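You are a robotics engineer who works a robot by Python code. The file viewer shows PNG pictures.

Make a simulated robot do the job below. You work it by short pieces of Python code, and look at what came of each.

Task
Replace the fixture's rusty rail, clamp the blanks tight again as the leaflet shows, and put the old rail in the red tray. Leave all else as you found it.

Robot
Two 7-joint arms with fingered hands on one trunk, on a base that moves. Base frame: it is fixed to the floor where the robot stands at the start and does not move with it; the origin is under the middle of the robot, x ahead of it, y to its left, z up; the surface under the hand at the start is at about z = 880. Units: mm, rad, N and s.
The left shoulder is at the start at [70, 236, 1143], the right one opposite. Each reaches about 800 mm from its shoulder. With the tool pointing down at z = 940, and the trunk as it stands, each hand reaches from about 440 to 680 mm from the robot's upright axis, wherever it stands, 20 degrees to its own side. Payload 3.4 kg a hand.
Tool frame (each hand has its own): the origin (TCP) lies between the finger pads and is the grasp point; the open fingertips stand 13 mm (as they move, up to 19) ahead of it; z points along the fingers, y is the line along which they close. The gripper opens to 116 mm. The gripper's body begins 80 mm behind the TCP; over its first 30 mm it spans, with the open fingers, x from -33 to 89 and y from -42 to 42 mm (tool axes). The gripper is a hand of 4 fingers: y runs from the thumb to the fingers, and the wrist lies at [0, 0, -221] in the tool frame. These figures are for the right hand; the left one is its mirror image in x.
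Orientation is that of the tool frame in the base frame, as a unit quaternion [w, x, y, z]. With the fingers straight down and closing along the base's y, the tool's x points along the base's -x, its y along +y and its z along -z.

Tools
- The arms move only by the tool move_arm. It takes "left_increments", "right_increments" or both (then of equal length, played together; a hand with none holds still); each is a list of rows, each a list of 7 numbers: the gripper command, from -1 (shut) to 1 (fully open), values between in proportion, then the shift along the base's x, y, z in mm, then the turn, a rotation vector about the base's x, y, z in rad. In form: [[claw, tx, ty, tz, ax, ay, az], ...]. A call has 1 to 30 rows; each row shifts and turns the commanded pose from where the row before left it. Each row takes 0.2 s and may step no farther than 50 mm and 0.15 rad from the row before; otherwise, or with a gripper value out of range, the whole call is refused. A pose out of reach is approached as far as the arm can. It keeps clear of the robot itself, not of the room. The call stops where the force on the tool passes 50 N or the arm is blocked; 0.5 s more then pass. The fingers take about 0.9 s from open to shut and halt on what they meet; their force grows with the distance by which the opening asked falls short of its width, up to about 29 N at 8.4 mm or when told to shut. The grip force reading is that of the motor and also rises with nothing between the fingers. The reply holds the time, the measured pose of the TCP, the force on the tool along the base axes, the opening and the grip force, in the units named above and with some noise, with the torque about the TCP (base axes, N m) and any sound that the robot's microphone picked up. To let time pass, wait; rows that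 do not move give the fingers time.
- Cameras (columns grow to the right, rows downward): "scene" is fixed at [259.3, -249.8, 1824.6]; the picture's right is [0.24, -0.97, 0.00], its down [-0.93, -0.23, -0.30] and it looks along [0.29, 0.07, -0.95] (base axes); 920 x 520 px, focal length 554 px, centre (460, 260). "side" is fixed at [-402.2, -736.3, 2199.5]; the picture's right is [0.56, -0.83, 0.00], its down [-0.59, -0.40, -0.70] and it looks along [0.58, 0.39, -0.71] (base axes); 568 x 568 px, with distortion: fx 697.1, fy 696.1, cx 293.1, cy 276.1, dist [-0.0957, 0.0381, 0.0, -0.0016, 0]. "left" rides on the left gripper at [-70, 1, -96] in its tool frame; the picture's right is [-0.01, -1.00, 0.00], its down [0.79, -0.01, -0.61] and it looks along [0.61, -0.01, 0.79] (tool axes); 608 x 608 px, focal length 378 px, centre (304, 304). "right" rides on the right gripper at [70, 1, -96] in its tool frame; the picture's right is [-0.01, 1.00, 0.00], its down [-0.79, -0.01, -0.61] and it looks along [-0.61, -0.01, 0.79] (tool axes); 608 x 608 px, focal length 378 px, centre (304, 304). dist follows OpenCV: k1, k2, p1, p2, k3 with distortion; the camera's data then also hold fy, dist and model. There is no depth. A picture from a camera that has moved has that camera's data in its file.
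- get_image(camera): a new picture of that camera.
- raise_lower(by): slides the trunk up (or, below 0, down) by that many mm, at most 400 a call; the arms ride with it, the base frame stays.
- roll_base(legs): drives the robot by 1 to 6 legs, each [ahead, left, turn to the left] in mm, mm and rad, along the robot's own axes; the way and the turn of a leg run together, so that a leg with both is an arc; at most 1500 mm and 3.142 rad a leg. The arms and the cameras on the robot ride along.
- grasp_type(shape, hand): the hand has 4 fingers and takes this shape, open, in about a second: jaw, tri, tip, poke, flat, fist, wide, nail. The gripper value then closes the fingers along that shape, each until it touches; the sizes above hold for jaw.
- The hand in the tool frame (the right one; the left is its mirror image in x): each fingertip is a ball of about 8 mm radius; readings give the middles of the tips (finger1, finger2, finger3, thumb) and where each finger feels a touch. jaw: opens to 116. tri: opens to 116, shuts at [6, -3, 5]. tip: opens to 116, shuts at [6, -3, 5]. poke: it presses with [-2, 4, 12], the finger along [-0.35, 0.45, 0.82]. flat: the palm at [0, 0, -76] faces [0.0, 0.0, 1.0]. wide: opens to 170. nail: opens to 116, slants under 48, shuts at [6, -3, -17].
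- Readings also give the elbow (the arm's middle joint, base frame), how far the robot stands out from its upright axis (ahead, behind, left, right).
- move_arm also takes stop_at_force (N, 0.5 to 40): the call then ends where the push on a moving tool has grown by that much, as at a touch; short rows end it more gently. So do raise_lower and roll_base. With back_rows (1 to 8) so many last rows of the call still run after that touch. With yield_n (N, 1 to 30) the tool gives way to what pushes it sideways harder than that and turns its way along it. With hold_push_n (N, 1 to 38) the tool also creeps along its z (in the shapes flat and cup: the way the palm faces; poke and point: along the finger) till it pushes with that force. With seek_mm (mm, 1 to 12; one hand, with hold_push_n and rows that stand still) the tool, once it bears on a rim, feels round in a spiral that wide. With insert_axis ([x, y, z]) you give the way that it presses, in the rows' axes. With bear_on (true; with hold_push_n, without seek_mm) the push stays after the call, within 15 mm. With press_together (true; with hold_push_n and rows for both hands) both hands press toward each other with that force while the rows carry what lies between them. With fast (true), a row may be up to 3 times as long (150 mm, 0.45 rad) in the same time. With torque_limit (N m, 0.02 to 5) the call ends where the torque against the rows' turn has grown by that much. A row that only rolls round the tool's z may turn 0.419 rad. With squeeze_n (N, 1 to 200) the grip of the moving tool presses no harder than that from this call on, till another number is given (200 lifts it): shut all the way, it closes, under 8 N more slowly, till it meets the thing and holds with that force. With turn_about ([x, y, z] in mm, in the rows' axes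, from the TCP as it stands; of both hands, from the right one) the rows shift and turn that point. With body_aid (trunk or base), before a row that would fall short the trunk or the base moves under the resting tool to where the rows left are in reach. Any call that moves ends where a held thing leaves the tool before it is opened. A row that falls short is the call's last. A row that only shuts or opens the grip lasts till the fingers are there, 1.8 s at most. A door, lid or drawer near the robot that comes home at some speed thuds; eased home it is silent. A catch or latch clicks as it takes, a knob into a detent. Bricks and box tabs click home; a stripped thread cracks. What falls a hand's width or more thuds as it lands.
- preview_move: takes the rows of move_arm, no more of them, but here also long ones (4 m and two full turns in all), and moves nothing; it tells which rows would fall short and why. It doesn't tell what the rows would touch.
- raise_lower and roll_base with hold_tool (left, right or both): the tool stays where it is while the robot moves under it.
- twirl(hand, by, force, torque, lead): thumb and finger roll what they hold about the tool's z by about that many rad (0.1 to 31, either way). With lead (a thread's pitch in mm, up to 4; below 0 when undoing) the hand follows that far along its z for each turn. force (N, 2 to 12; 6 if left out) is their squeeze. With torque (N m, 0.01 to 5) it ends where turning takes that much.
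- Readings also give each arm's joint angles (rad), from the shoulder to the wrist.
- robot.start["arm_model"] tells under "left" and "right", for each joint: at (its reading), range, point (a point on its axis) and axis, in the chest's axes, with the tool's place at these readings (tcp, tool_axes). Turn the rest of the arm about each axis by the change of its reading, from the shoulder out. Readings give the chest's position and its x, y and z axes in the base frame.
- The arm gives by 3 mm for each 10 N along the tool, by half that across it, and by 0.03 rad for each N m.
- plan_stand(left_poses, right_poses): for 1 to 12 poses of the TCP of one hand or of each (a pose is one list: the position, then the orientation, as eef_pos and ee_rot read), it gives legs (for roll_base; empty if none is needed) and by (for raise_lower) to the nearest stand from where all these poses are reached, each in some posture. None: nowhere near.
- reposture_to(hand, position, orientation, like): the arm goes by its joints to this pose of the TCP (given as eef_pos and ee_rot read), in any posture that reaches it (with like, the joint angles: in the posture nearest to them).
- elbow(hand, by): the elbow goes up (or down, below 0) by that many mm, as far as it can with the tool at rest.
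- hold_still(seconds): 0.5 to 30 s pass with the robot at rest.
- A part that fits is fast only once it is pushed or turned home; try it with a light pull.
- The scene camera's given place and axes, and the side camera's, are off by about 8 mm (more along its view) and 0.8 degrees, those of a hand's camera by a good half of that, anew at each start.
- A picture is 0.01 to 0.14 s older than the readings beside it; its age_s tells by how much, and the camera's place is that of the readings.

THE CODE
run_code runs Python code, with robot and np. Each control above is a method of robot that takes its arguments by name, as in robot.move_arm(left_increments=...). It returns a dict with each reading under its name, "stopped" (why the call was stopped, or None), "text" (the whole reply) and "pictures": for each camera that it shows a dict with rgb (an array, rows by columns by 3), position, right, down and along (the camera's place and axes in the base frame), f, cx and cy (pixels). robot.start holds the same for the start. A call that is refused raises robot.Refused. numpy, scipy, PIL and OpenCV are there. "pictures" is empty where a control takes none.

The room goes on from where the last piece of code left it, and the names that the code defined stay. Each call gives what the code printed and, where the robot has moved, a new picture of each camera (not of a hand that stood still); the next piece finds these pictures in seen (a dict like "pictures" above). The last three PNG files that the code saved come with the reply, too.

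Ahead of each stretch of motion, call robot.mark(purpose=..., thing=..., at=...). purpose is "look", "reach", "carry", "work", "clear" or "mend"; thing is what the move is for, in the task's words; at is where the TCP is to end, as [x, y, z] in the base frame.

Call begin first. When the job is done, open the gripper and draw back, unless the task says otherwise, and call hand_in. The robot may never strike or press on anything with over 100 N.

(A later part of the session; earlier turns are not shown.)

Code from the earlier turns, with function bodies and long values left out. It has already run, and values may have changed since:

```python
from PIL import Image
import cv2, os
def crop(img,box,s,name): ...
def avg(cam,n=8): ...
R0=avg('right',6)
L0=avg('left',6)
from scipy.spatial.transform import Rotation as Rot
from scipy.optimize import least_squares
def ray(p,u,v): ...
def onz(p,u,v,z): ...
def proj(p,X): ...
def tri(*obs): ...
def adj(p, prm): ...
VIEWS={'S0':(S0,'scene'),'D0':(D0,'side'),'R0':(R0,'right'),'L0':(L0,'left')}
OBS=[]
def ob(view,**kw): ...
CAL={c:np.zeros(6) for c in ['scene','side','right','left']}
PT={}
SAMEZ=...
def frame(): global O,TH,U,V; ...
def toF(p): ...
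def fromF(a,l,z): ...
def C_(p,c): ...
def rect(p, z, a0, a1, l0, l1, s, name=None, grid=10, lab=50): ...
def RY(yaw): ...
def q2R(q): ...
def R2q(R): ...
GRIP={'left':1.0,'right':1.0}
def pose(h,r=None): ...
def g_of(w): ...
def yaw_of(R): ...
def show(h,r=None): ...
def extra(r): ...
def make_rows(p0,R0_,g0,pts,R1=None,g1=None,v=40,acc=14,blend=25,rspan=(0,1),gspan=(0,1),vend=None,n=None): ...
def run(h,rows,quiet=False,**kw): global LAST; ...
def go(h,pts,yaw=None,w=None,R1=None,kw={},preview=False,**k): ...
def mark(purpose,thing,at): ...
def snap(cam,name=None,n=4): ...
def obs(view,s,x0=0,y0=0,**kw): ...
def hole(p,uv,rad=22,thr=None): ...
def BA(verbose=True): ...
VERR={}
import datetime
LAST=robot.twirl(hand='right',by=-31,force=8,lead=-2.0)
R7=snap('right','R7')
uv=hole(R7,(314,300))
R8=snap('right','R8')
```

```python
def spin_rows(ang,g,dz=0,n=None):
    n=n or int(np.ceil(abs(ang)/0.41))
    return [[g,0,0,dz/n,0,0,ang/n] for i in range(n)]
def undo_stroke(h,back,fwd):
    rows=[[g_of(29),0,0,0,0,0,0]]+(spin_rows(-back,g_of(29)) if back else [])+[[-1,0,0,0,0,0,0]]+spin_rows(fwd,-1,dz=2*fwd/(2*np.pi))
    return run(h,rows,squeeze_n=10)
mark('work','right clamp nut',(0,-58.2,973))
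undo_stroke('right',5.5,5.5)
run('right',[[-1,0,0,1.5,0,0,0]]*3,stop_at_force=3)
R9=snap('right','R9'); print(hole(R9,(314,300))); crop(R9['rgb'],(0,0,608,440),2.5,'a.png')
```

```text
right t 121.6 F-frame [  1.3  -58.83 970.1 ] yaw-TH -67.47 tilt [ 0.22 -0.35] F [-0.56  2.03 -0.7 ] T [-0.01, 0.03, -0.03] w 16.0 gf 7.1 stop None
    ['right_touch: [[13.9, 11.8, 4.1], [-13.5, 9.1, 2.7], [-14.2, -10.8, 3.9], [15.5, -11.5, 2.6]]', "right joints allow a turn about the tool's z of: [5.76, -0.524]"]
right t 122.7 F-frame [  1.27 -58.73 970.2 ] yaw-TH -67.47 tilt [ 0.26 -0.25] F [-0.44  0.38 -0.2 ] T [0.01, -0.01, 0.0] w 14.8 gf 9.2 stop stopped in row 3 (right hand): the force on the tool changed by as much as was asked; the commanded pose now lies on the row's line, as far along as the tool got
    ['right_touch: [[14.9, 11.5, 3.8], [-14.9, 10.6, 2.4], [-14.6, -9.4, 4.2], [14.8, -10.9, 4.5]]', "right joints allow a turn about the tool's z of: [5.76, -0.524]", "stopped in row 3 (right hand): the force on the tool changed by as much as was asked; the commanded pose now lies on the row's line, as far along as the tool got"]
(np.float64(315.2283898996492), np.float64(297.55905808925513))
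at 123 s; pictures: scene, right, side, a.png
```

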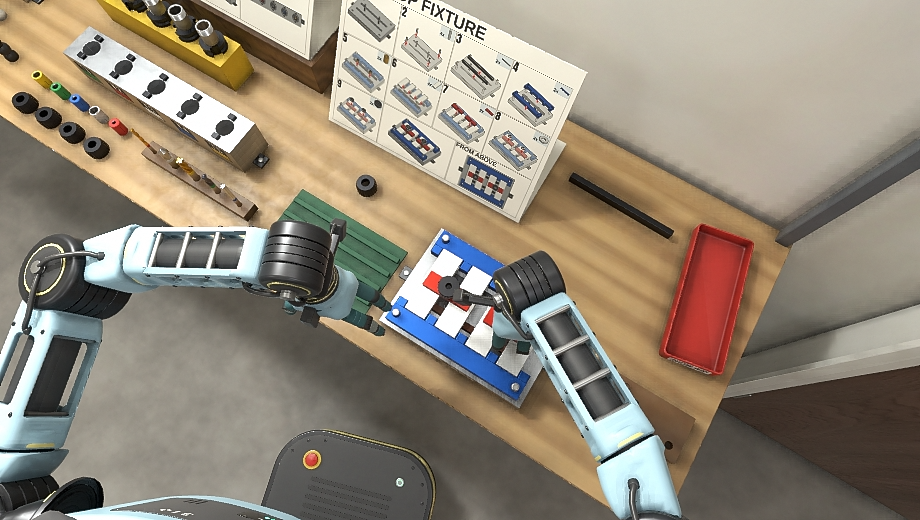

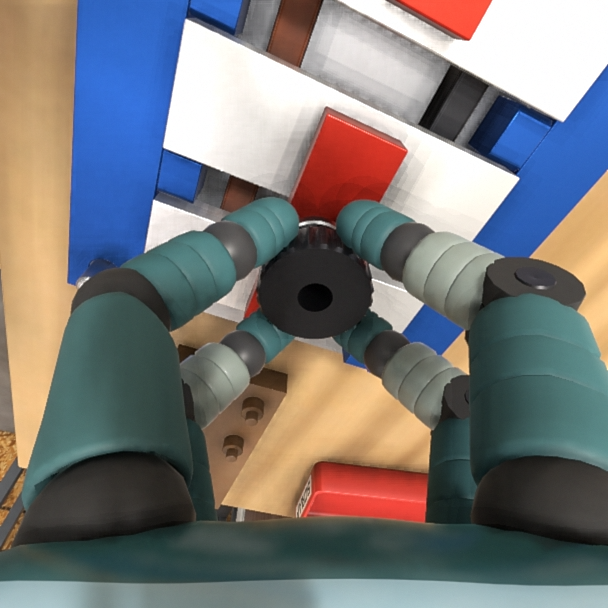

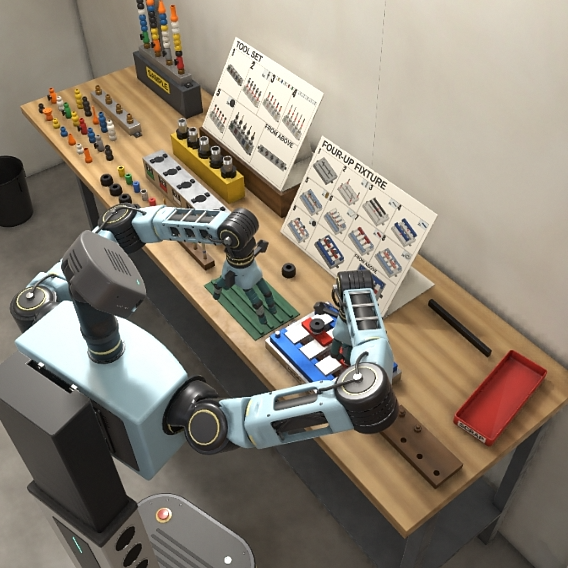

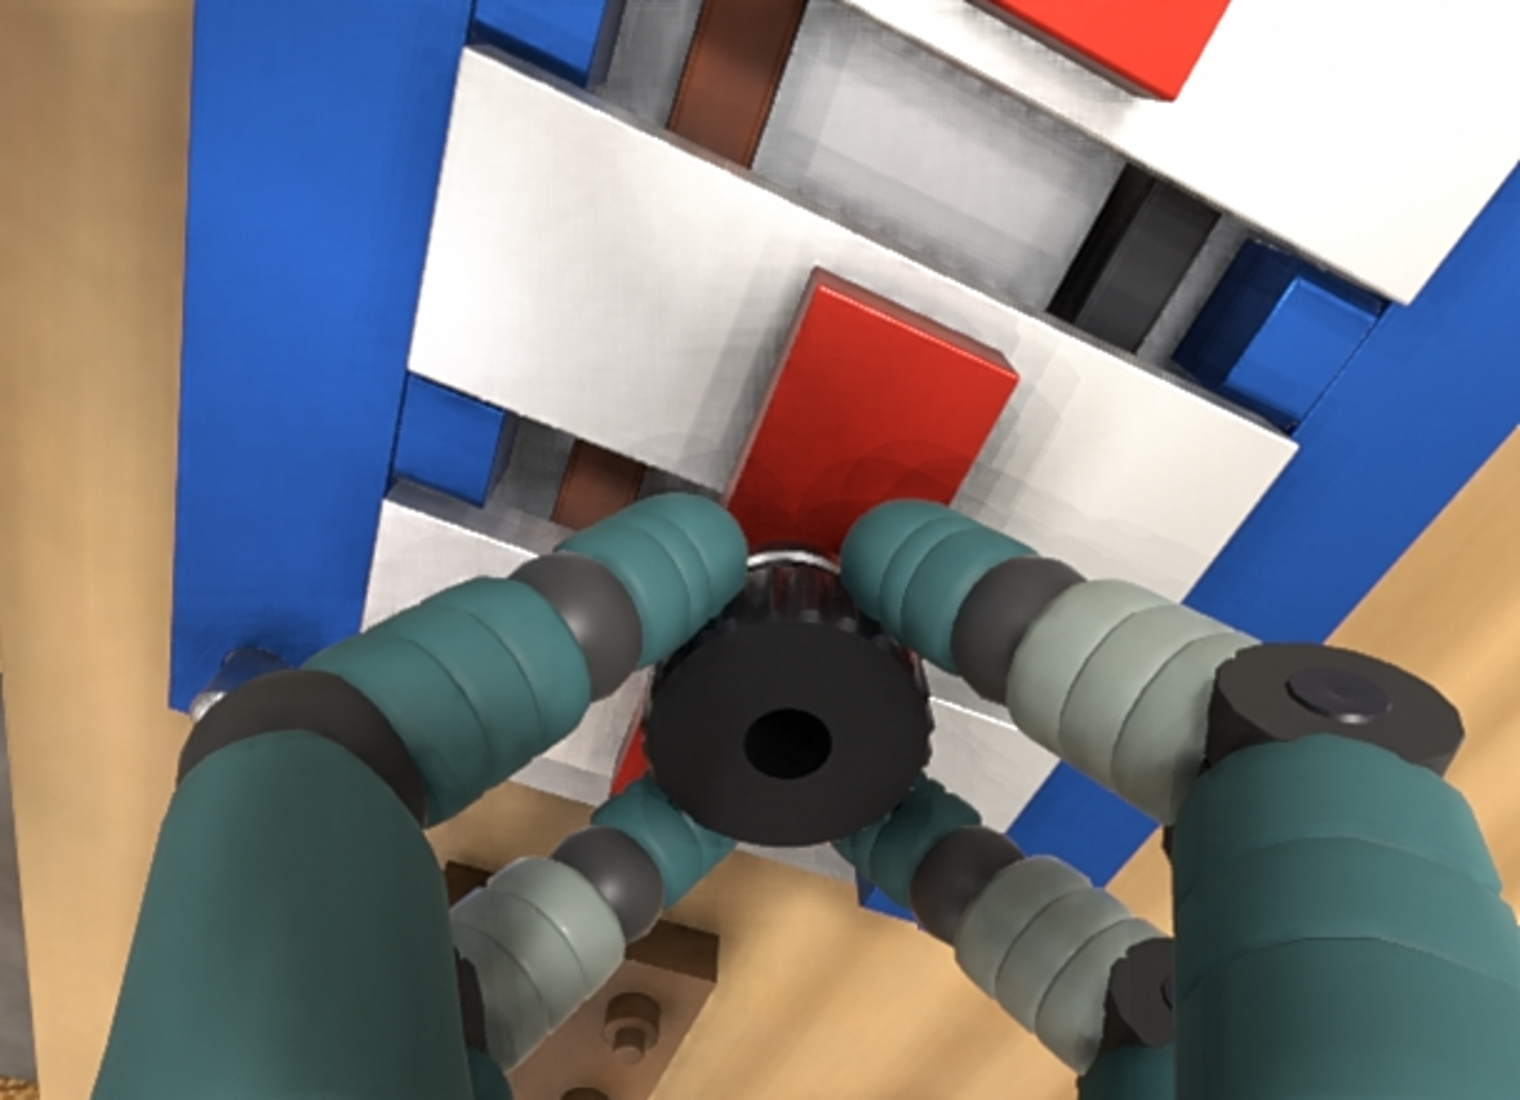

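```python
def pnp(p,cam,X,uv,sig=(1.5,0.006),px=0.5):
    X=np.array(X);uv=np.array(uv)
    f=lambda e:np.r_[((proj(adj(p,CAL[cam]+e),X)-uv)/px).ravel(),e[:3]/sig[0],e[3:]/sig[1]]
    s=least_squares(f,np.zeros(6),loss='soft_l1')
    return adj(p,CAL[cam]+s.x),s.x,np.sqrt(np.mean(f(s.x)[:-6]**2))*px
def klt(pa,pb,uv,win=15):
    g=lambda p:cv2.cvtColor(p['rgb'],cv2.COLOR_RGB2GRAY)
    o,st,er=cv2.calcOpticalFlowPyrLK(g(pa),g(pb),np.float32(uv).reshape(-1,1,2)-0.5,None,winSize=(win,win),maxLevel=2)
    return o.reshape(-1,2)+0.5
def height_on_axis(c,uv,a,l):
    zs=np.arange(940,1010,0.05); X=np.array([fromF(a,l,z) for z in zs]); d=np.linalg.norm(proj(c,X)-uv,axis=1); return zs[d.argmin()],d.min()
o7=[o for o in OBS if o[0]=='R7' and not o[1].startswith('nut') and o[1] not in('b4FL','p1')]
for nm,pp in (('R7',R7),('R8',R8),('R9',R9)):
    uv=klt(R7,pp,[o[2] for o in o7]); c,e,rms=pnp(pp,'right',[PT[o[1]] for o in o7],uv)
    print(nm,toF(c['position']),e[:3],rms,height_on_axis(c,hole(pp,(314,300)),-0.27,-58.09))
im=np.hstack([cv2.resize(x['rgb'][200:360,235:395],None,fx=4.5,fy=4.5,interpolation=cv2.INTER_CUBIC) for x in (R8,R9)])
Image.fromarray((255*(im/255.)**0.45).astype(np.uint8)).save('a.png')
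print(LAST['right_joint angles'])
```

```text
R7 [ -29.2     4.69 1066.22] [0.46 0.36 0.18] 0.1831773949271565 (np.float64(973.6999999999694), np.float64(0.24791415095290154))
R8 [ -29.32    4.43 1065.92] [0.46 0.51 0.16] 0.18370790553839506 (np.float64(973.7499999999693), np.float64(0.27241995021861287))
R9 [ -29.17    4.01 1067.36] [-0.39 -0.07 -0.08] 0.18154875864955278 (np.float64(974.9499999999682), np.float64(0.09117602148916741))
[-0.846, 2.149, 0.84, 1.85, -1.241, 1.386, -2.529]
at 123 s; pictures: a.png
```

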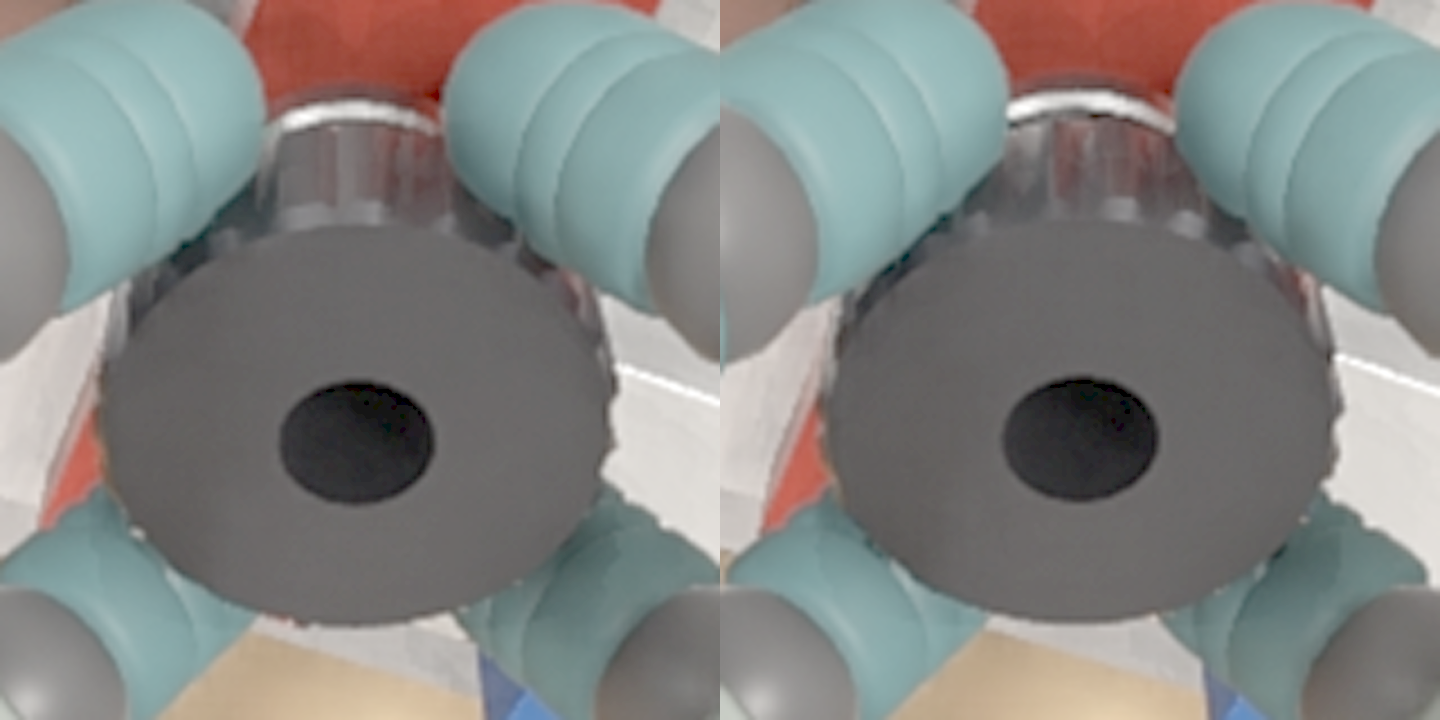

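```python
PITCH=1.5
def undo_stroke(h,back,fwd,quiet=True):
    rows=[[g_of(29),0,0,0,0,0,0]]+(spin_rows(-back,g_of(29)) if back else [])+[[-1,0,0,0,0,0,0]]+spin_rows(fwd,-1,dz=PITCH*fwd/(2*np.pi))
    return run(h,rows,squeeze_n=10,quiet=quiet)
mark('work','right clamp nut',(0,-58.2,976))
for k in range(3):
    undo_stroke('right',5.5,5.5); show('right')
    r=run('right',[[-1,0,0,1.5,0,0,0]]*3,stop_at_force=3,quiet=True)
    pp=snap('right'); uv=klt(R7,pp,[o[2] for o in o7]); c,e,rms=pnp(pp,'right',[PT[o[1]] for o in o7],uv)
    print(k,bool(r['stopped']),toF(c['position']),rms,hole(pp,(314,300)),height_on_axis(c,hole(pp,(314,300)),-0.27,-58.09),LAST['right_joint angles'])
    if not r['stopped']: break
```

```text
right t 130.8 F-frame [  0.79 -58.89 970.4 ] yaw-TH -67.47 tilt [ 0.07 -0.41] F [0.13 0.88 0.4 ] T [-0.01, -0.01, 0.01] w 14.1 gf 7.5 stop None
0 False [ -29.37    3.57 1072.83] 0.21140103261254442 (np.float64(316.2353388181892), np.float64(296.1011895112264)) (np.float64(980.699999999963), np.float64(1.4169058956834903)) [-0.885, 2.129, 0.908, 1.847, -1.26, 1.431, -2.522]
at 132 s; pictures: scene, right, side
```

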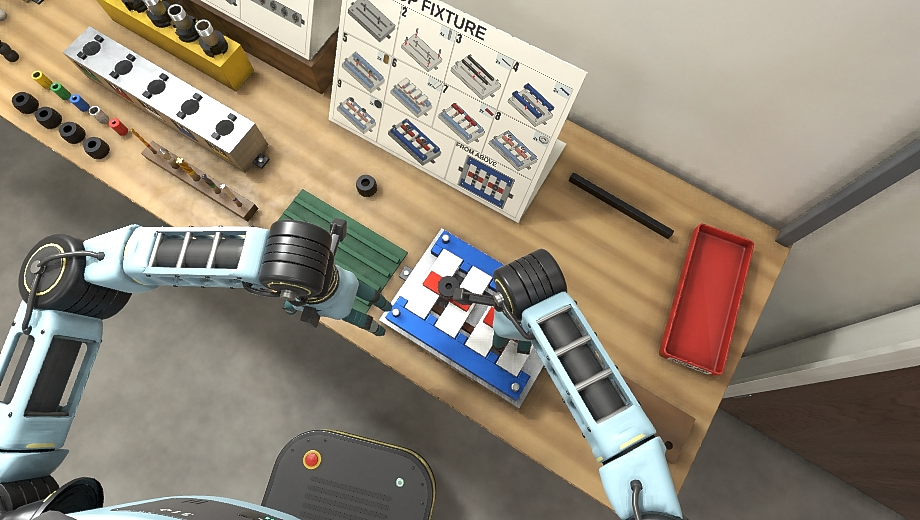

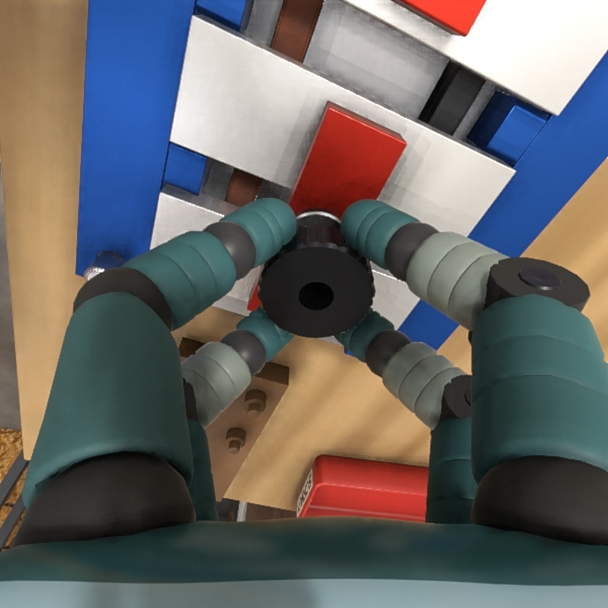

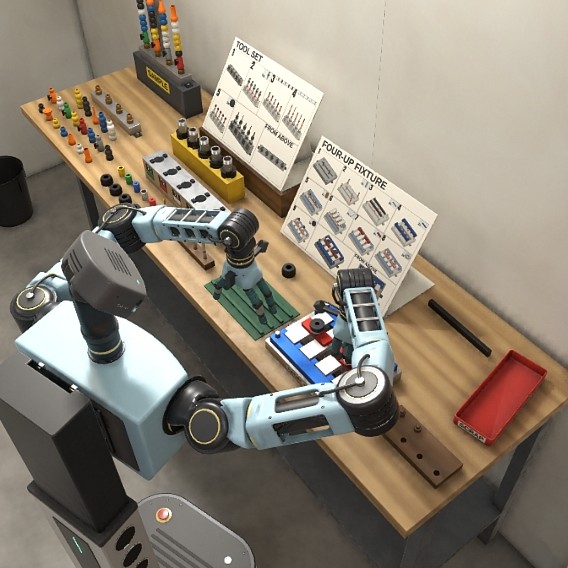

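```python
def go(h,pts,yaw=None,w=None,kw={},preview=False,turn=None,quiet=False,start=None,rmax=0.145,**k):
    # turn: rotation about the vertical in rad (may pass pi); yaw: absolute, nearest
    p,R=pose(h)
    if start is not None: p=start
    cur=yaw_of(R)-TH; dyaw=0.
    if yaw is not None:
        dyaw=(yaw-cur+np.pi)%(2*np.pi)-np.pi
        if turn is not None: dyaw+=2*np.pi*np.round((turn-dyaw)/(2*np.pi))
    elif turn is not None: dyaw=turn
    rows=make_rows2(p,dyaw,GRIP[h],[fromF(*q) for q in pts],None if w is None else g_of(w),rmax=rmax,**k)
    if preview: print(len(rows),robot.preview_move(**{h+'_increments':rows})['text']); return rows
    return run(h,rows,quiet=quiet,**kw)
def make_rows2(p0,dyaw,g0,pts,g1=None,v=40,acc=14,blend=25,rspan=(0,1),gspan=(0,1),vend=None,n=None,rmax=0.145):
    P=[np.array(p0,float)]+[np.array(p,float) for p in pts]
    D=[P[0]]
    for i in range(1,len(P)-1):
        a,b,c=P[i-1],P[i],P[i+1]; la=np.linalg.norm(a-b); lc=np.linalg.norm(c-b)
        if la<1e-6 or lc<1e-6: continue
        bl=blend[i-1] if hasattr(blend,'__len__') else blend
        s=b+(a-b)/la*min(bl,la*(.5 if i>1 else .9)); e=b+(c-b)/lc*min(bl,lc*(.5 if i<len(P)-2 else .9))
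        for t in np.linspace(0,1,12): D.append((1-t)**2*s+2*t*(1-t)*b+t*t*e)
    D.append(P[-1]); D=np.array(D)
    S=np.r_[0,np.cumsum(np.linalg.norm(np.diff(D,axis=0),axis=1))]; L=S[-1]
    g1=g0 if g1 is None else g1
    def prof(n):
        k=np.arange(n)+.5; return np.minimum(np.minimum(k*acc,(n-k)*(vend or acc)),v)
    if n is None:
        n=1
        while prof(n).sum()<L: n+=1
    while True:
        w=prof(n); f=np.r_[0,np.cumsum(w)]/w.sum()
        t=np.arange(n+1)/n; t0,t1=np.interp(rspan,f,t)
        x=np.clip((t-t0)/(t1-t0),0,1); fr=0.7*x+0.3*x*x*(3-2*x)
        if abs(dyaw)*np.diff(fr).max()<=rmax: break
        n+=1
    X=np.stack([np.interp(f*L,S,D[:,k]) for k in range(3)],1) if L>1e-6 else np.repeat(D[:1],n+1,0)
    fg=np.clip((f-gspan[0])/(gspan[1]-gspan[0]),0,1)
    return [[float(g0+(g1-g0)*fg[i+1])]+list(map(float,X[i+1]-X[i]))+[0.,0.,float(dyaw*(fr[i+1]-fr[i]))] for i in range(n)]
show('right')
mark('carry','right clamp nut',(95,-200,896))
pts=[(0.5,-58.4,1015),(95,-200,1005),(95,-200,906)]
go('right',pts,yaw=np.pi,turn=-2,rspan=(0.1,0.9),blend=[18,40],preview=True)
go('right',pts,yaw=np.pi,turn=-2,rspan=(0.1,0.9),blend=[18,40])
```

```text
right t 132.1 F-frame [ -0.63 -58.09 976.3 ] yaw-TH -67.47 tilt [-0.04 -0.36] F [-0.09  0.28 -1.9 ] T [-0.01, -0.03, 0.02] w 13.1 gf 6.8 stop None
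23 every row is in reach
right fingertips at the last pose, as now bent (base frame): [[521.0, -471.0, 902.0], [485.0, -458.0, 902.0], [493.0, -432.0, 902.0], [530.0, -444.0, 902.0]]
right t 137.4 F-frame [  96.92 -201.16  906.1 ] yaw-TH 180.17 tilt [-0.58  0.02] F [ 0.13 -0.38 -1.7 ] T [-0.01, 0.01, -0.02] w 13.1 gf 9.3 stop None
    ['right_touch: [[15.1, 10.2, 3.9], [-14.1, 9.1, 3.8], [-13.3, -11.6, 4.1], [15.3, -9.8, 4.8]]', "right joints allow a turn about the tool's z of: [4.363, -1.92]"]
at 137 s; pictures: scene, right, side
```

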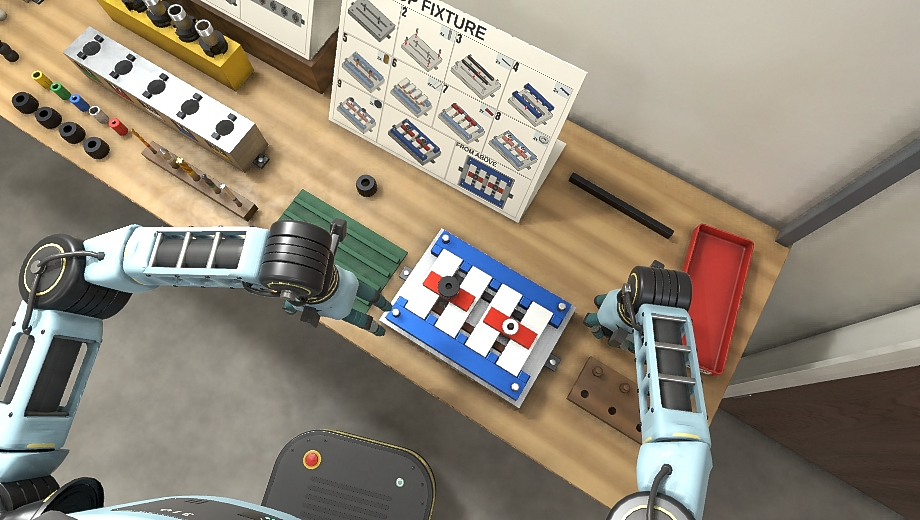

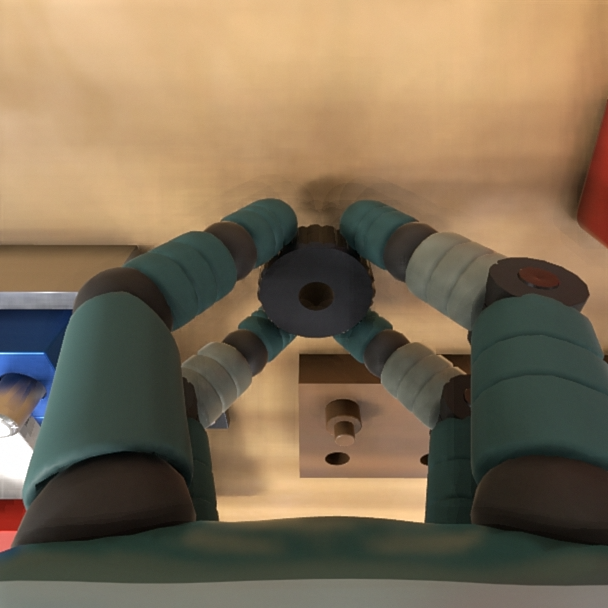

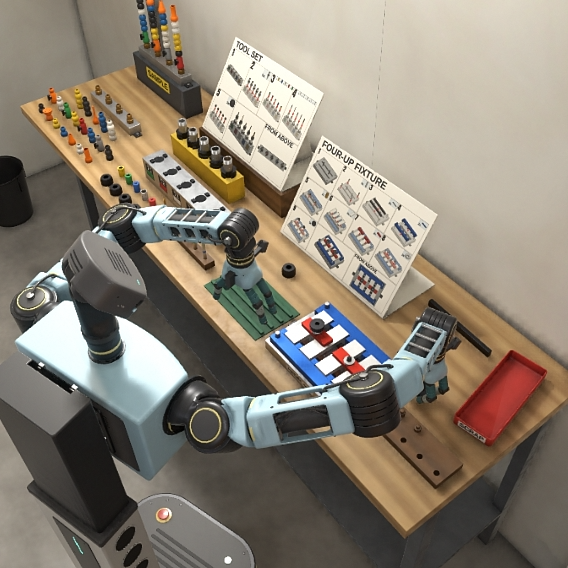

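```python
def touch_down(h,dz,step=3,f=3,**kw):
    n=int(np.ceil(dz/step)); return run(h,[[GRIP[h],0,0,-dz/n,0,0,0]]*n,stop_at_force=f,**kw)
touch_down('right',15,f=3.5)
PARK={'nut2':toF(pose('right')[0])}
S1=snap('scene',n=8); D1=snap('side',n=6)
rect(C_(S1,'scene'),949,-40,40,-110,0,10,'a.png')
crop(D1['rgb'],(310,320,390,400),10,'b.png')
```

```text
right t 139.3 F-frame [  96.77 -200.05  893.9 ] yaw-TH 180.17 tilt [-0.47  0.04] F [0.26 1.45 0.1 ] T [0.0, -0.04, 0.0] w 13.2 gf 10.1 stop stopped in row 5 (right hand): the force on the tool changed by as much as was asked; the commanded pose now lies on the row's line, as far along as the tool got
    ['right_touch: [[14.7, 9.9, 3.7], [-13.7, 9.0, 3.6], [-14.3, -11.2, 4.1], [14.6, -10.9, 5.0]]', "right joints allow a turn about the tool's z of: [4.363, -1.745]", "stopped in row 5 (right hand): the force on the tool changed by as much as was asked; the commanded pose now lies on the row's line, as far along as the tool got"]
at 139 s; pictures: scene, right, side, a.png, b.png
```

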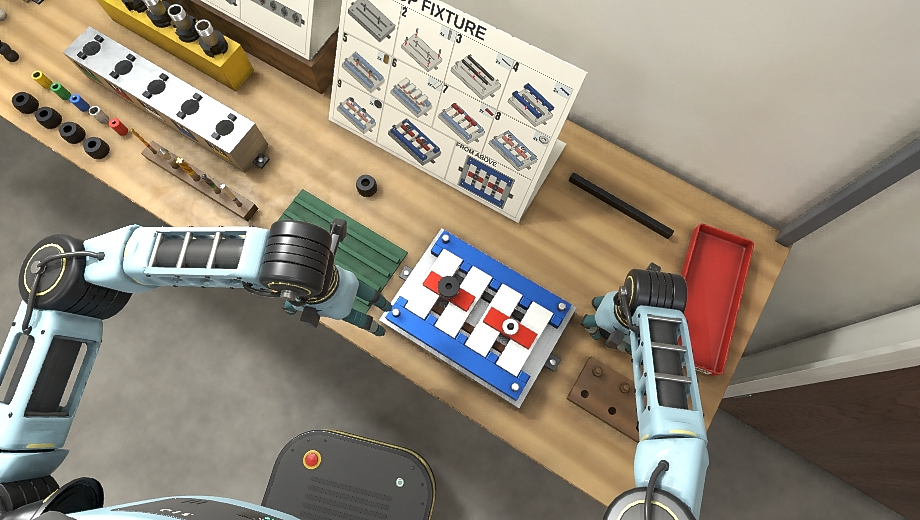

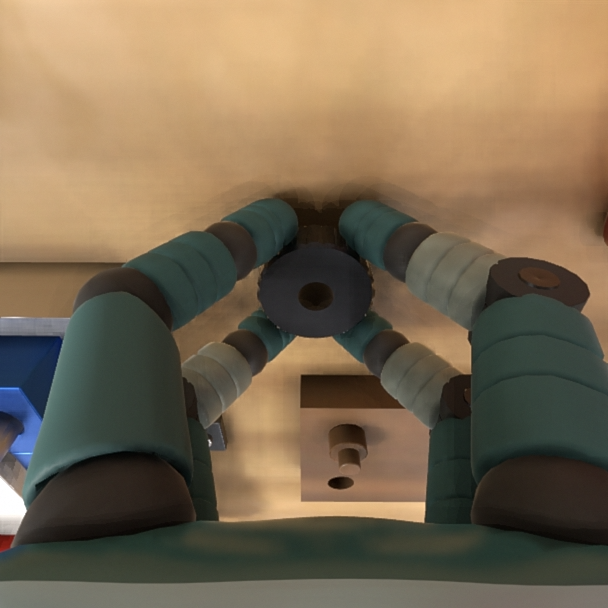

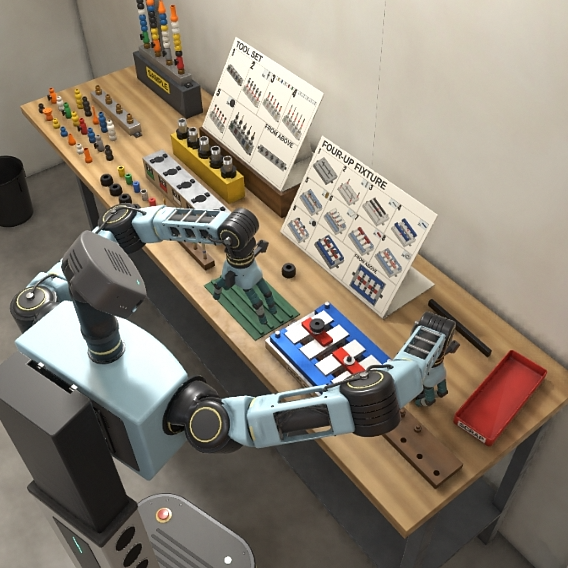

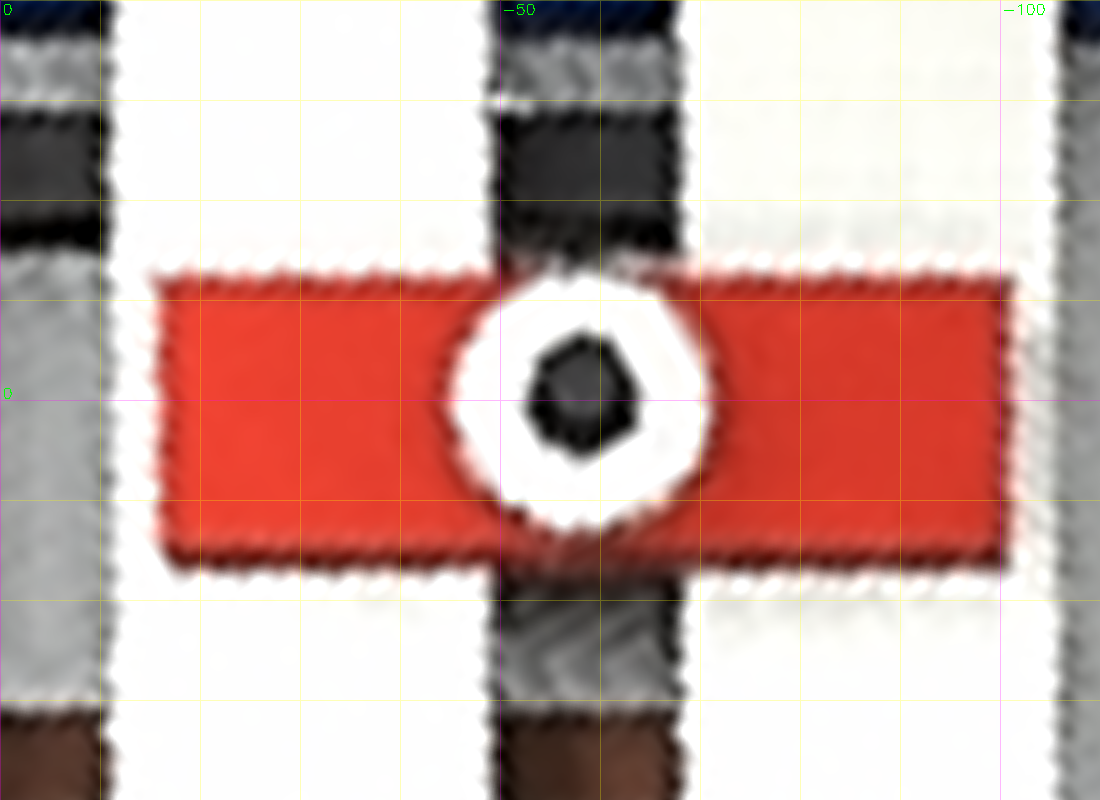

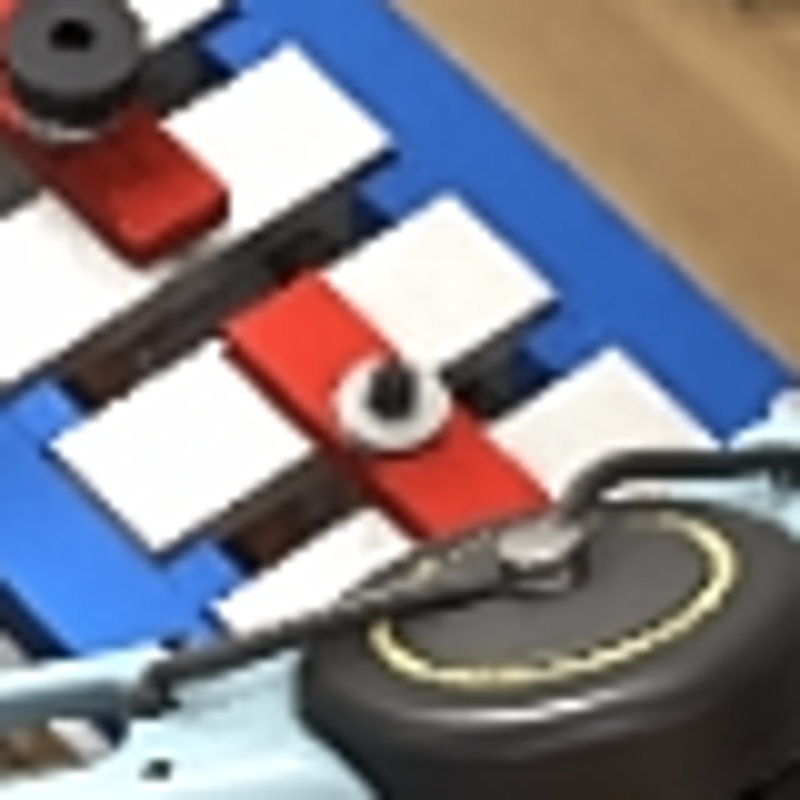

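```python
mark('clear','right clamp nut',(96,-200,960))
run('right',[[g_of(34),0,0,0,0,0,0]],quiet=True)
mark('reach','right strap with its washer',(0,-58.2,980))
a,l,z=toF(pose('right')[0])
go('right',[(a,l,1000),(0,-58.2,1010),(0,-58.2,980)],yaw=np.pi/2,w=44,rspan=(0.15,0.9),blend=[50,25])
R10=snap('right','R10'); crop(R10['rgb'],(0,0,608,440),2.5,'a.png')
```

```text
right t 145.4 F-frame [ -0.15 -57.3  980.1 ] yaw-TH 90.09 tilt [0.02 0.41] F [-0.47  0.79 -0.4 ] T [-0.02, -0.02, 0.0] w 42.4 gf 0.1 stop None
    ["right joints allow a turn about the tool's z of: [2.269, -4.014]"]
at 145 s; pictures: scene, right, side, a.png
```

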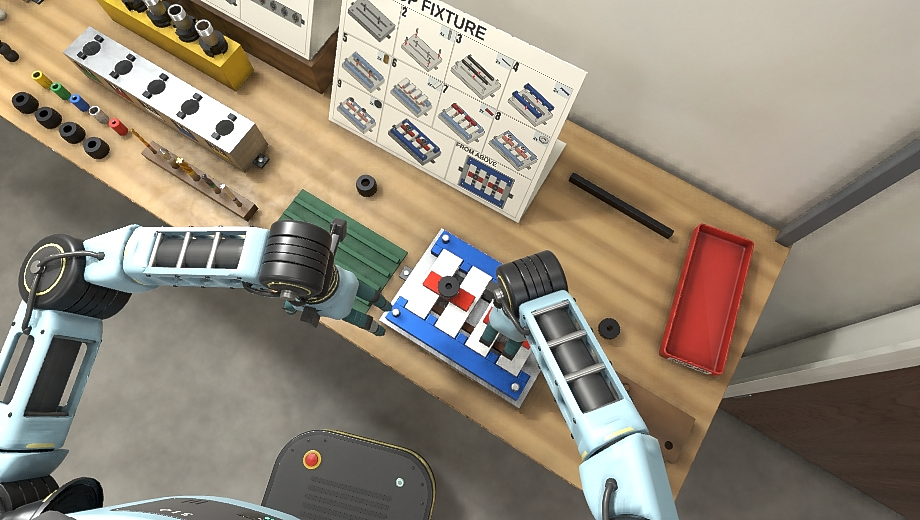

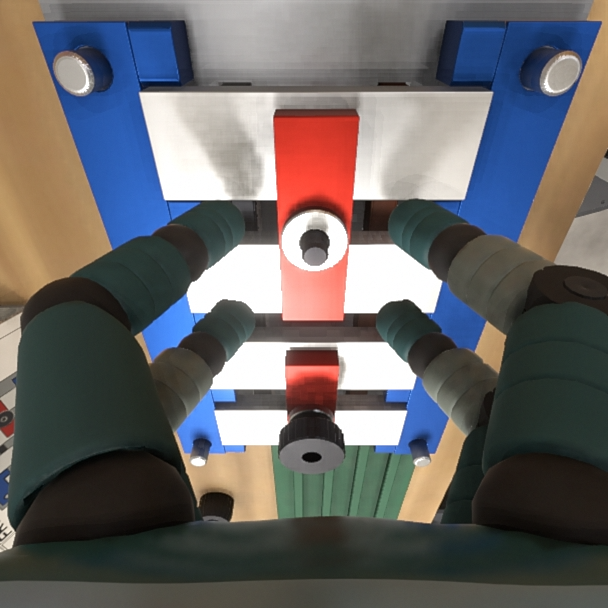

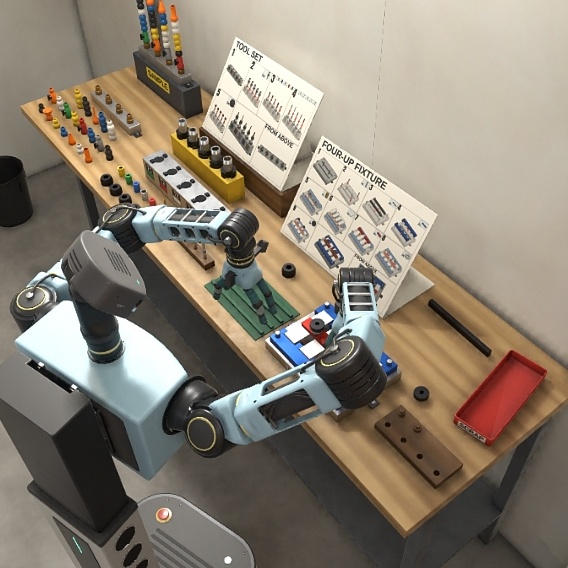

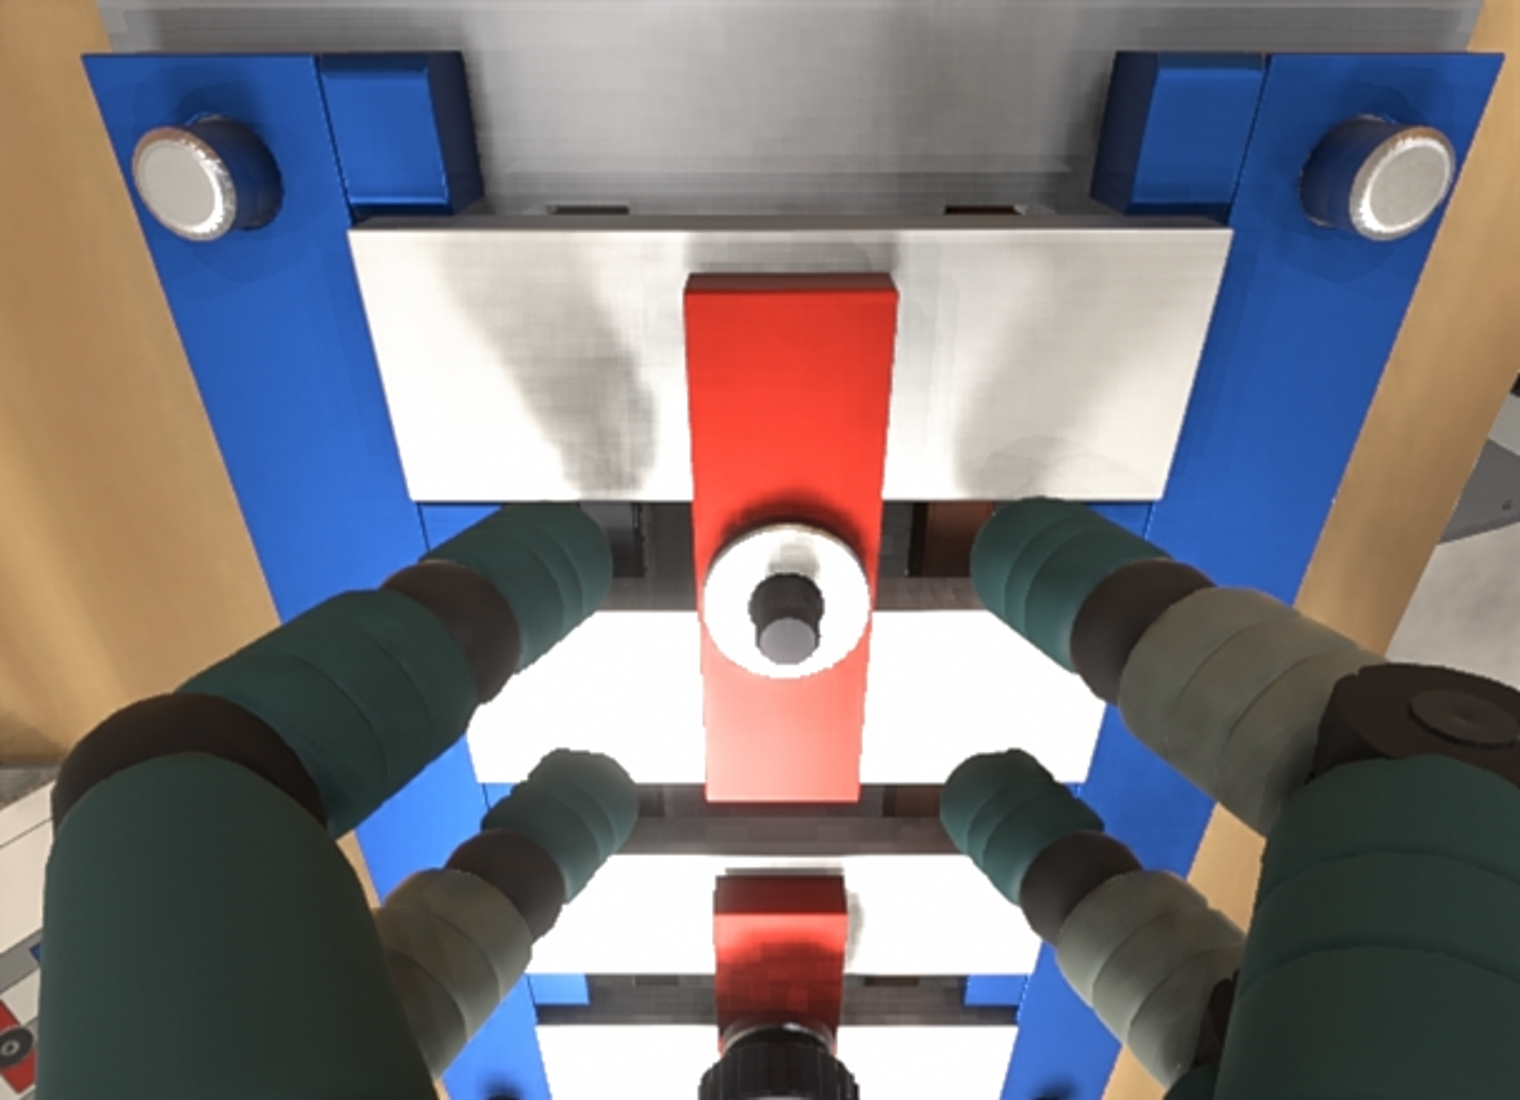

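```python
obs('R10',2.5,FR=(176,181),NR=(1408,180),b4FR=(348,231),b4NR=(1232,230),b4FL=(411,499),b4NL=(1161,498),b3FL=(477,782),b3NL=(1086,782),s2FR=(684,293),s2NR=(898,293),s2FL=(707,801),s2NL=(858,801),
    s1FR=(714,913),s1NR=(846,913),nut2tip=(787,641),nut2wash=(786,603),cFR=(83,56),cNR=(1503,54),cFRi=(315,56),cNRi=(1268,55),b1FR=(537,1025),b1NR=(1018,1025))
obs('R10',1,FL=(198.7,461),NL=(422.3,461.7),nut1=(311.7,457))
obs('R6',2.5,cFRi=(1409,381),cNRi=(961,936))
obs('R1',2.4,cNRi=(339,131))
obs('R2',2.8,80,0,cNRi=(90,135))
obs('R0',4,300,80,cNR=(428,148),cNRi=(361,314))
SAMEZ.append(['cFR','cNR','cFRi','cNRi'])
BA(); frame(); print(O,np.degrees(TH))
for n in PT:
    if n[0] in 'ncsFNp' or n.startswith('b4'): print(n,toF(PT[n]))
c=adj(R10,CAL['right']+VERR['R10'])
for z in (916,): print([toF(onz(c,u/2.5,v/2.5,z)) for u,v in ((548,214),(628,214),(946,214),(1024,214),(553,207))])
print([toF(onz(c,u/2.5,v/2.5,949)) for u,v in ((704,601),(869,601),(749,606),(823,606))],[toF(onz(c,u/2.5,v/2.5,960)) for u,v in ((759,641),(815,641))])
```

```text
scene [ 0.3  -5.68 11.29] [0.8  0.25 0.15]
side [-0.07 -0.37  2.15] [ 0.11 -0.41  0.29]
right [-4.29  1.81 -0.21] [-0.01  0.15 -0.27]
left [ 2.42 -0.27 -0.27] [0.06 0.08 0.2 ]
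R0 [ 0.62  0.35 -0.25] [0.03 0.06 0.03]
L0 [ 0.2   0.05 -0.06] [0.02 0.03 0.06]
R1 [-0.37  0.03  0.53] [0.1  0.08 0.01]
R2 [-0.81 -0.15 -0.05] [0.1  0.09 0.04]
R4 [ 0.39  0.57 -0.92] [-0.18 -0.   -0.03]
R5 [ 0.21 -0.07  0.64] [-0.09 -0.07 -0.  ]
R6 [-0.47  0.17  0.13] [ 0.04 -0.01 -0.04]
R7 [ 0.32  0.32 -0.1 ] [-0.04 -0.02 -0.15]
R10 [ 0.06 -0.14 -0.08] [-0.11 -0.06 -0.01]
rms 0.3925873481642959 2.6705983269320477
[ 477.9  -231.68    0.  ] -18.237722683466796
FL [ 74.95 111.67 942.06]
FR [  75.39 -111.97  942.02]
NL [-74.95 111.95 942.09]
NR [ -75.39 -111.65  942.12]
b4FL [ 59.17 -67.78 933.91]
b4FR [  59.26 -105.3   933.69]
b4NL [-59.69 -67.68 933.71]
b4NR [ -59.55 -105.21  933.65]
collet [100.62 301.39 904.84]
nut1 [  0.11  57.68 970.41]
nut2 [ -0.07 -57.7  970.41]
p1 [  21.69 -214.26  911.66]
p2 [  21.71 -264.14  911.64]
plFL [ 97.08 134.78 908.52]
plFR [  95.82 -133.26  908.52]
plNL [-96.23 134.05 908.53]
plNR [ -96.41 -134.49  908.51]
s2FL [ 13.34 -15.1  945.61]
s2FR [  13.45 -100.03  945.47]
s2NL [-13.8  -15.28 945.42]
s2NR [ -13.75 -100.    945.48]
nut2a [ -0.08 -57.69 970.09]
nut2b [ -0.07 -57.7  972.19]
s1FR [ 13.5   15.56 945.02]
s1NR [-13.57  15.23 945.37]
nut2c [ -0.09 -57.71 974.61]
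cFR [  89.34 -124.09  928.71]
cFRi [  60.21 -124.3   928.58]
cNR [ -89.94 -123.96  928.29]
cNRi [ -60.56 -123.83  928.79]
nut2tip [ -0.05 -57.7  960.69]
nut2wash [ -0.07 -57.7  949.47]
[array([  35.52, -104.8 ,  916.  ]), array([  23.57, -104.78,  916.  ]), array([ -23.91, -104.69,  916.  ]), array([ -35.54, -104.67,  916.  ]), array([  34.65, -105.71,  916.  ])]
[array([ 12.41, -57.8 , 949.  ]), array([-12.71, -57.78, 949.  ]), array([  5.56, -56.94, 949.  ]), array([ -5.74, -56.93, 949.  ])] [array([  4.  , -57.29, 960.  ]), array([ -4.03, -57.28, 960.  ])]
at 145 s; pictures: none, as the robot has not moved
```

```python
DIST=[('nut1','nut2',116.),('b4FR','b4NR',120.),('b4FL','b4NL',120.),('b3FL','b3NL',120.),('cFR','cNR',180.)]
def BA(verbose=True):
    names=sorted({o[1] for o in OBS}); cams=list(CAL)
    x0=[CAL[c] for c in cams]
    for n in names:
        if n in PT: x0.append(PT[n])
        else:
            o=[o for o in OBS if o[1]==n][0]; x0.append(onz(VIEWS[o[0]][0],*o[2],940))
    hv=[v for v in VIEWS if VIEWS[v][1] in('left','right') and any(o[0]==v for o in OBS)]
    x0=np.concatenate(x0+[VERR.get(v,np.zeros(6)) for v in hv]); n0=24+3*len(names)
    byv={v:([names.index(o[1]) for o in OBS if o[0]==v],np.array([o[2] for o in OBS if o[0]==v])) for v in VIEWS if any(o[0]==v for o in OBS)}
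    lab=[(v,names[i]) for v,(ix,uv) in byv.items() for i in ix]
    def f(x):
        C={c:x[6*i:6*i+6] for i,c in enumerate(cams)}; XA=x[24:n0].reshape(-1,3); X=dict(zip(names,XA))
        E={v:x[n0+6*i:n0+6*i+6] for i,v in enumerate(hv)}
        r=np.concatenate([((proj(adj(VIEWS[v][0],C[VIEWS[v][1]]+E.get(v,0)),XA[ix])-uv)/0.5).ravel() for v,(ix,uv) in byv.items()])
        r=[np.sign(r)*np.sqrt(2*(np.sqrt(1+r*r)-1)+1e-12)]
        for c in cams:
            s=(6,0.009) if c in('scene','side') else (3,0.005)
            r+= [C[c][:3]/s[0],C[c][3:]/s[1]]
        for v in hv: r+=[E[v][:3]/0.6,E[v][3:]/0.002]
        for g in SAMEZ:
            z=np.array([X[n][2] for n in g if n in X])
            if len(z)>1: r.append((z-z.mean())/0.2)
        for n in X:
            if n.startswith('nut2') and n!='nut2': r.append((X[n]-X['nut2'])[:2]/0.1)
            if n.startswith('nut1') and n!='nut1': r.append((X[n]-X['nut1'])[:2]/0.1)
        r.append(np.array([(np.linalg.norm(X[a]-X[b])-d)/0.2 for a,b,d in DIST]))
        r.append((XA[:,2]-920)/300)
        return np.concatenate(r)
    s=least_squares(f,x0,x_scale='jac',max_nfev=30)
    for i,c in enumerate(cams): CAL[c]=s.x[6*i:6*i+6]
    for i,n in enumerate(names): PT[n]=s.x[24+3*i:27+3*i]
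    for i,v in enumerate(hv): VERR[v]=s.x[n0+6*i:n0+6*i+6]
    r=f(s.x)[:2*len(OBS)].reshape(-1,2)*0.5
    if verbose:
        for c in cams: print(c,CAL[c][:3],np.degrees(CAL[c][3:]))
        print({v:VERR[v][:3] for v in hv})
        print('rms',np.sqrt((r**2).mean()),[(lab[i],r[i]) for i in np.where(np.abs(r).max(1)>0.9)[0]])
BA(); frame(); print(O,np.degrees(TH))
for n in PT:
    if n[0] in 'ncsFNpmht' or n.startswith('b4'): print(n,toF(PT[n]))
```

```text
scene [ 0.1  -7.67  6.99] [0.69 0.23 0.14]
side [ 0.02 -0.75 -2.63] [ 0.09 -0.43  0.27]
right [-4.35  1.24 -0.24] [-0.04  0.15 -0.29]
left [ 1.69 -0.51  0.14] [0.07 0.05 0.12]
{'R0': array([ 0.21,  0.08, -0.66]), 'L0': array([ 0.07, -0.02,  0.01]), 'R1': array([-0.21, -0.06,  0.39]), 'R2': array([-0.64, -0.32, -0.05]), 'R4': array([ 0.34,  0.53, -0.68]), 'R5': array([ 0.14, -0.11,  0.79]), 'R6': array([-0.37, -0.09,  0.18]), 'R7': array([0.35, 0.18, 0.02]), 'R10': array([ 0.01, -0.16, -0.01])}
rms 0.32736918903022355 [(('R0', 's2FR'), array([-1.02,  0.04])), (('R0', 'cNRi'), array([-0.6 , -1.07])), (('R1', 'NR'), array([-0.84, -1.31])), (('R7', 'b4FL'), array([ 1.  , -1.22])), (('R10', 'NR'), array([-1.09,  0.58])), (('R10', 'cFRi'), array([-0.96, -0.09]))]
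[ 478.06 -231.5     0.  ] -18.20424796327096
FL [ 75.42 112.32 940.61]
FR [  75.94 -112.69  940.57]
NL [-75.42 112.66 940.65]
NR [ -75.94 -112.29  940.7 ]
b4FL [ 59.64 -68.17 932.3 ]
b4FR [  59.73 -105.98  932.1 ]
b4NL [-60.23 -68.01 932.14]
b4NR [ -60.13 -105.82  932.11]
collet [101.44 303.52 902.24]
h1 [ -20.45 -214.91  896.15]
h2 [ -20.7  -264.77  896.16]
h3 [ -20.79 -314.6   896.16]
h4 [ -21.02 -364.3   896.16]
matFR [ 33.81 167.86 880.6 ]
matNR [-103.87  167.48  880.6 ]
nut1 [  0.05  58.09 969.19]
nut2 [ -0.13 -57.97 969.15]
p1 [  21.51 -215.38  910.43]
p2 [  21.45 -265.39  910.42]
plFL [ 97.43 135.5  907.3 ]
plFR [  96.15 -134.1   907.3 ]
plNL [-96.81 134.93 907.3 ]
plNR [ -97.04 -135.25  907.29]
s2FL [ 13.44 -15.07 944.08]
s2FR [  13.47 -100.62  943.98]
s2NL [-13.93 -15.24 943.92]
s2NR [ -13.93 -100.58  944.01]
tabR [  -0.9  -147.06  887.51]
nut2a [ -0.14 -57.97 968.89]
nut2b [ -0.13 -57.98 970.9 ]
s1FR [ 13.61  15.81 943.67]
s1NR [-13.7   15.52 943.86]
nut2c [ -0.16 -57.99 973.41]
cFR [  89.66 -124.97  927.44]
cFRi [  60.67 -124.89  927.38]
cNR [ -90.45 -124.68  927.37]
cNRi [ -61.12 -124.57  927.32]
nut2tip [ -0.12 -57.97 959.36]
nut2wash [ -0.14 -57.97 948.04]
at 145 s; pictures: none, as the robot has not moved
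```

```python
def camM(p):
    M=np.stack([p['right'],p['down'],p['along']],1).astype(float); U_,_,Vt=np.linalg.svd(M); return U_@Vt
MOUNT={}
def mount_sample(h,r,p):
    t,R=pose(h,r); return R.inv().apply(p['position']-t),(R.inv()*Rot.from_matrix(camM(p)))
for h,ss in (('right',[(robot.start,R0),(LAST,R10)]),('left',[(robot.start,L0),(LAST,snap('left'))])):
    m=[mount_sample(h,*s) for s in ss]; print(h,[x[0] for x in m],[np.degrees(x[1].as_rotvec()) for x in m])
    MOUNT[h]=(np.mean([x[0] for x in m],0),Rot.concatenate([x[1] for x in m]).mean())
def tcp_of(h,p,e=np.zeros(6)):
    q=adj(p,e); R=Rot.from_matrix(camM(q))*MOUNT[h][1].inv(); return q['position']-R.apply(MOUNT[h][0]),R
def desc(t,R):
    z=R.as_matrix()[:,2]; return '%s yaw %.2f tilt %s'%(toF(t),np.degrees((yaw_of(R)-TH+np.pi)%(2*np.pi)-np.pi),np.degrees([z@V,z@U]))
t,R=tcp_of('right',R10,VERR['R10']); print(desc(t,R)); show('right')
mark('reach','right strap with its washer',(-0.2,-58,945.4))
go('right',[(-0.2,-58,945.4)],start=t,w=40,v=6,acc=6,kw=dict(stop_at_force=4))
```

```text
right [array([ 70.2 ,  -1.11, -95.2 ]), array([ 70.26,   1.04, -96.51])] [array([-29.08, -29.33,  86.99]), array([-29.1 , -29.38,  86.99])]
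left [array([-68.2,   2.6, -96.9]), array([-68.61,   2.1 , -95.64])] [array([-29.14,  29.39, -87.06]), array([-29.23,  29.28, -87.2 ])]
[ -0.95 -57.34 980.73] yaw 90.02 tilt [0.05 0.47]
right t 145.4 F-frame [  0.03 -57.26 980.1 ] yaw-TH 90.07 tilt [0.02 0.41] F [-0.47  0.79 -0.4 ] T [-0.02, -0.02, 0.0] w 42.4 gf 0.1 stop None
right t 147.8 F-frame [  1.86 -58.02 947.6 ] yaw-TH 90.07 tilt [0.02 0.41] F [-0.44 -0.25 -0.2 ] T [-0.03, 0.01, 0.0] w 40.2 gf 0.0 stop stopped in row 7 (right hand): the force on the tool changed by as much as was asked; the commanded pose now lies on the row's line, as far along as the tool got
    ['right_touch: [[22.7, 30.7, 13.8], -, -, -]', "right joints allow a turn about the tool's z of: [2.269, -4.014]", "stopped in row 7 (right hand): the force on the tool changed by as much as was asked; the commanded pose now lies on the row's line, as far along as the tool got"]
at 148 s; pictures: scene, right, side
```

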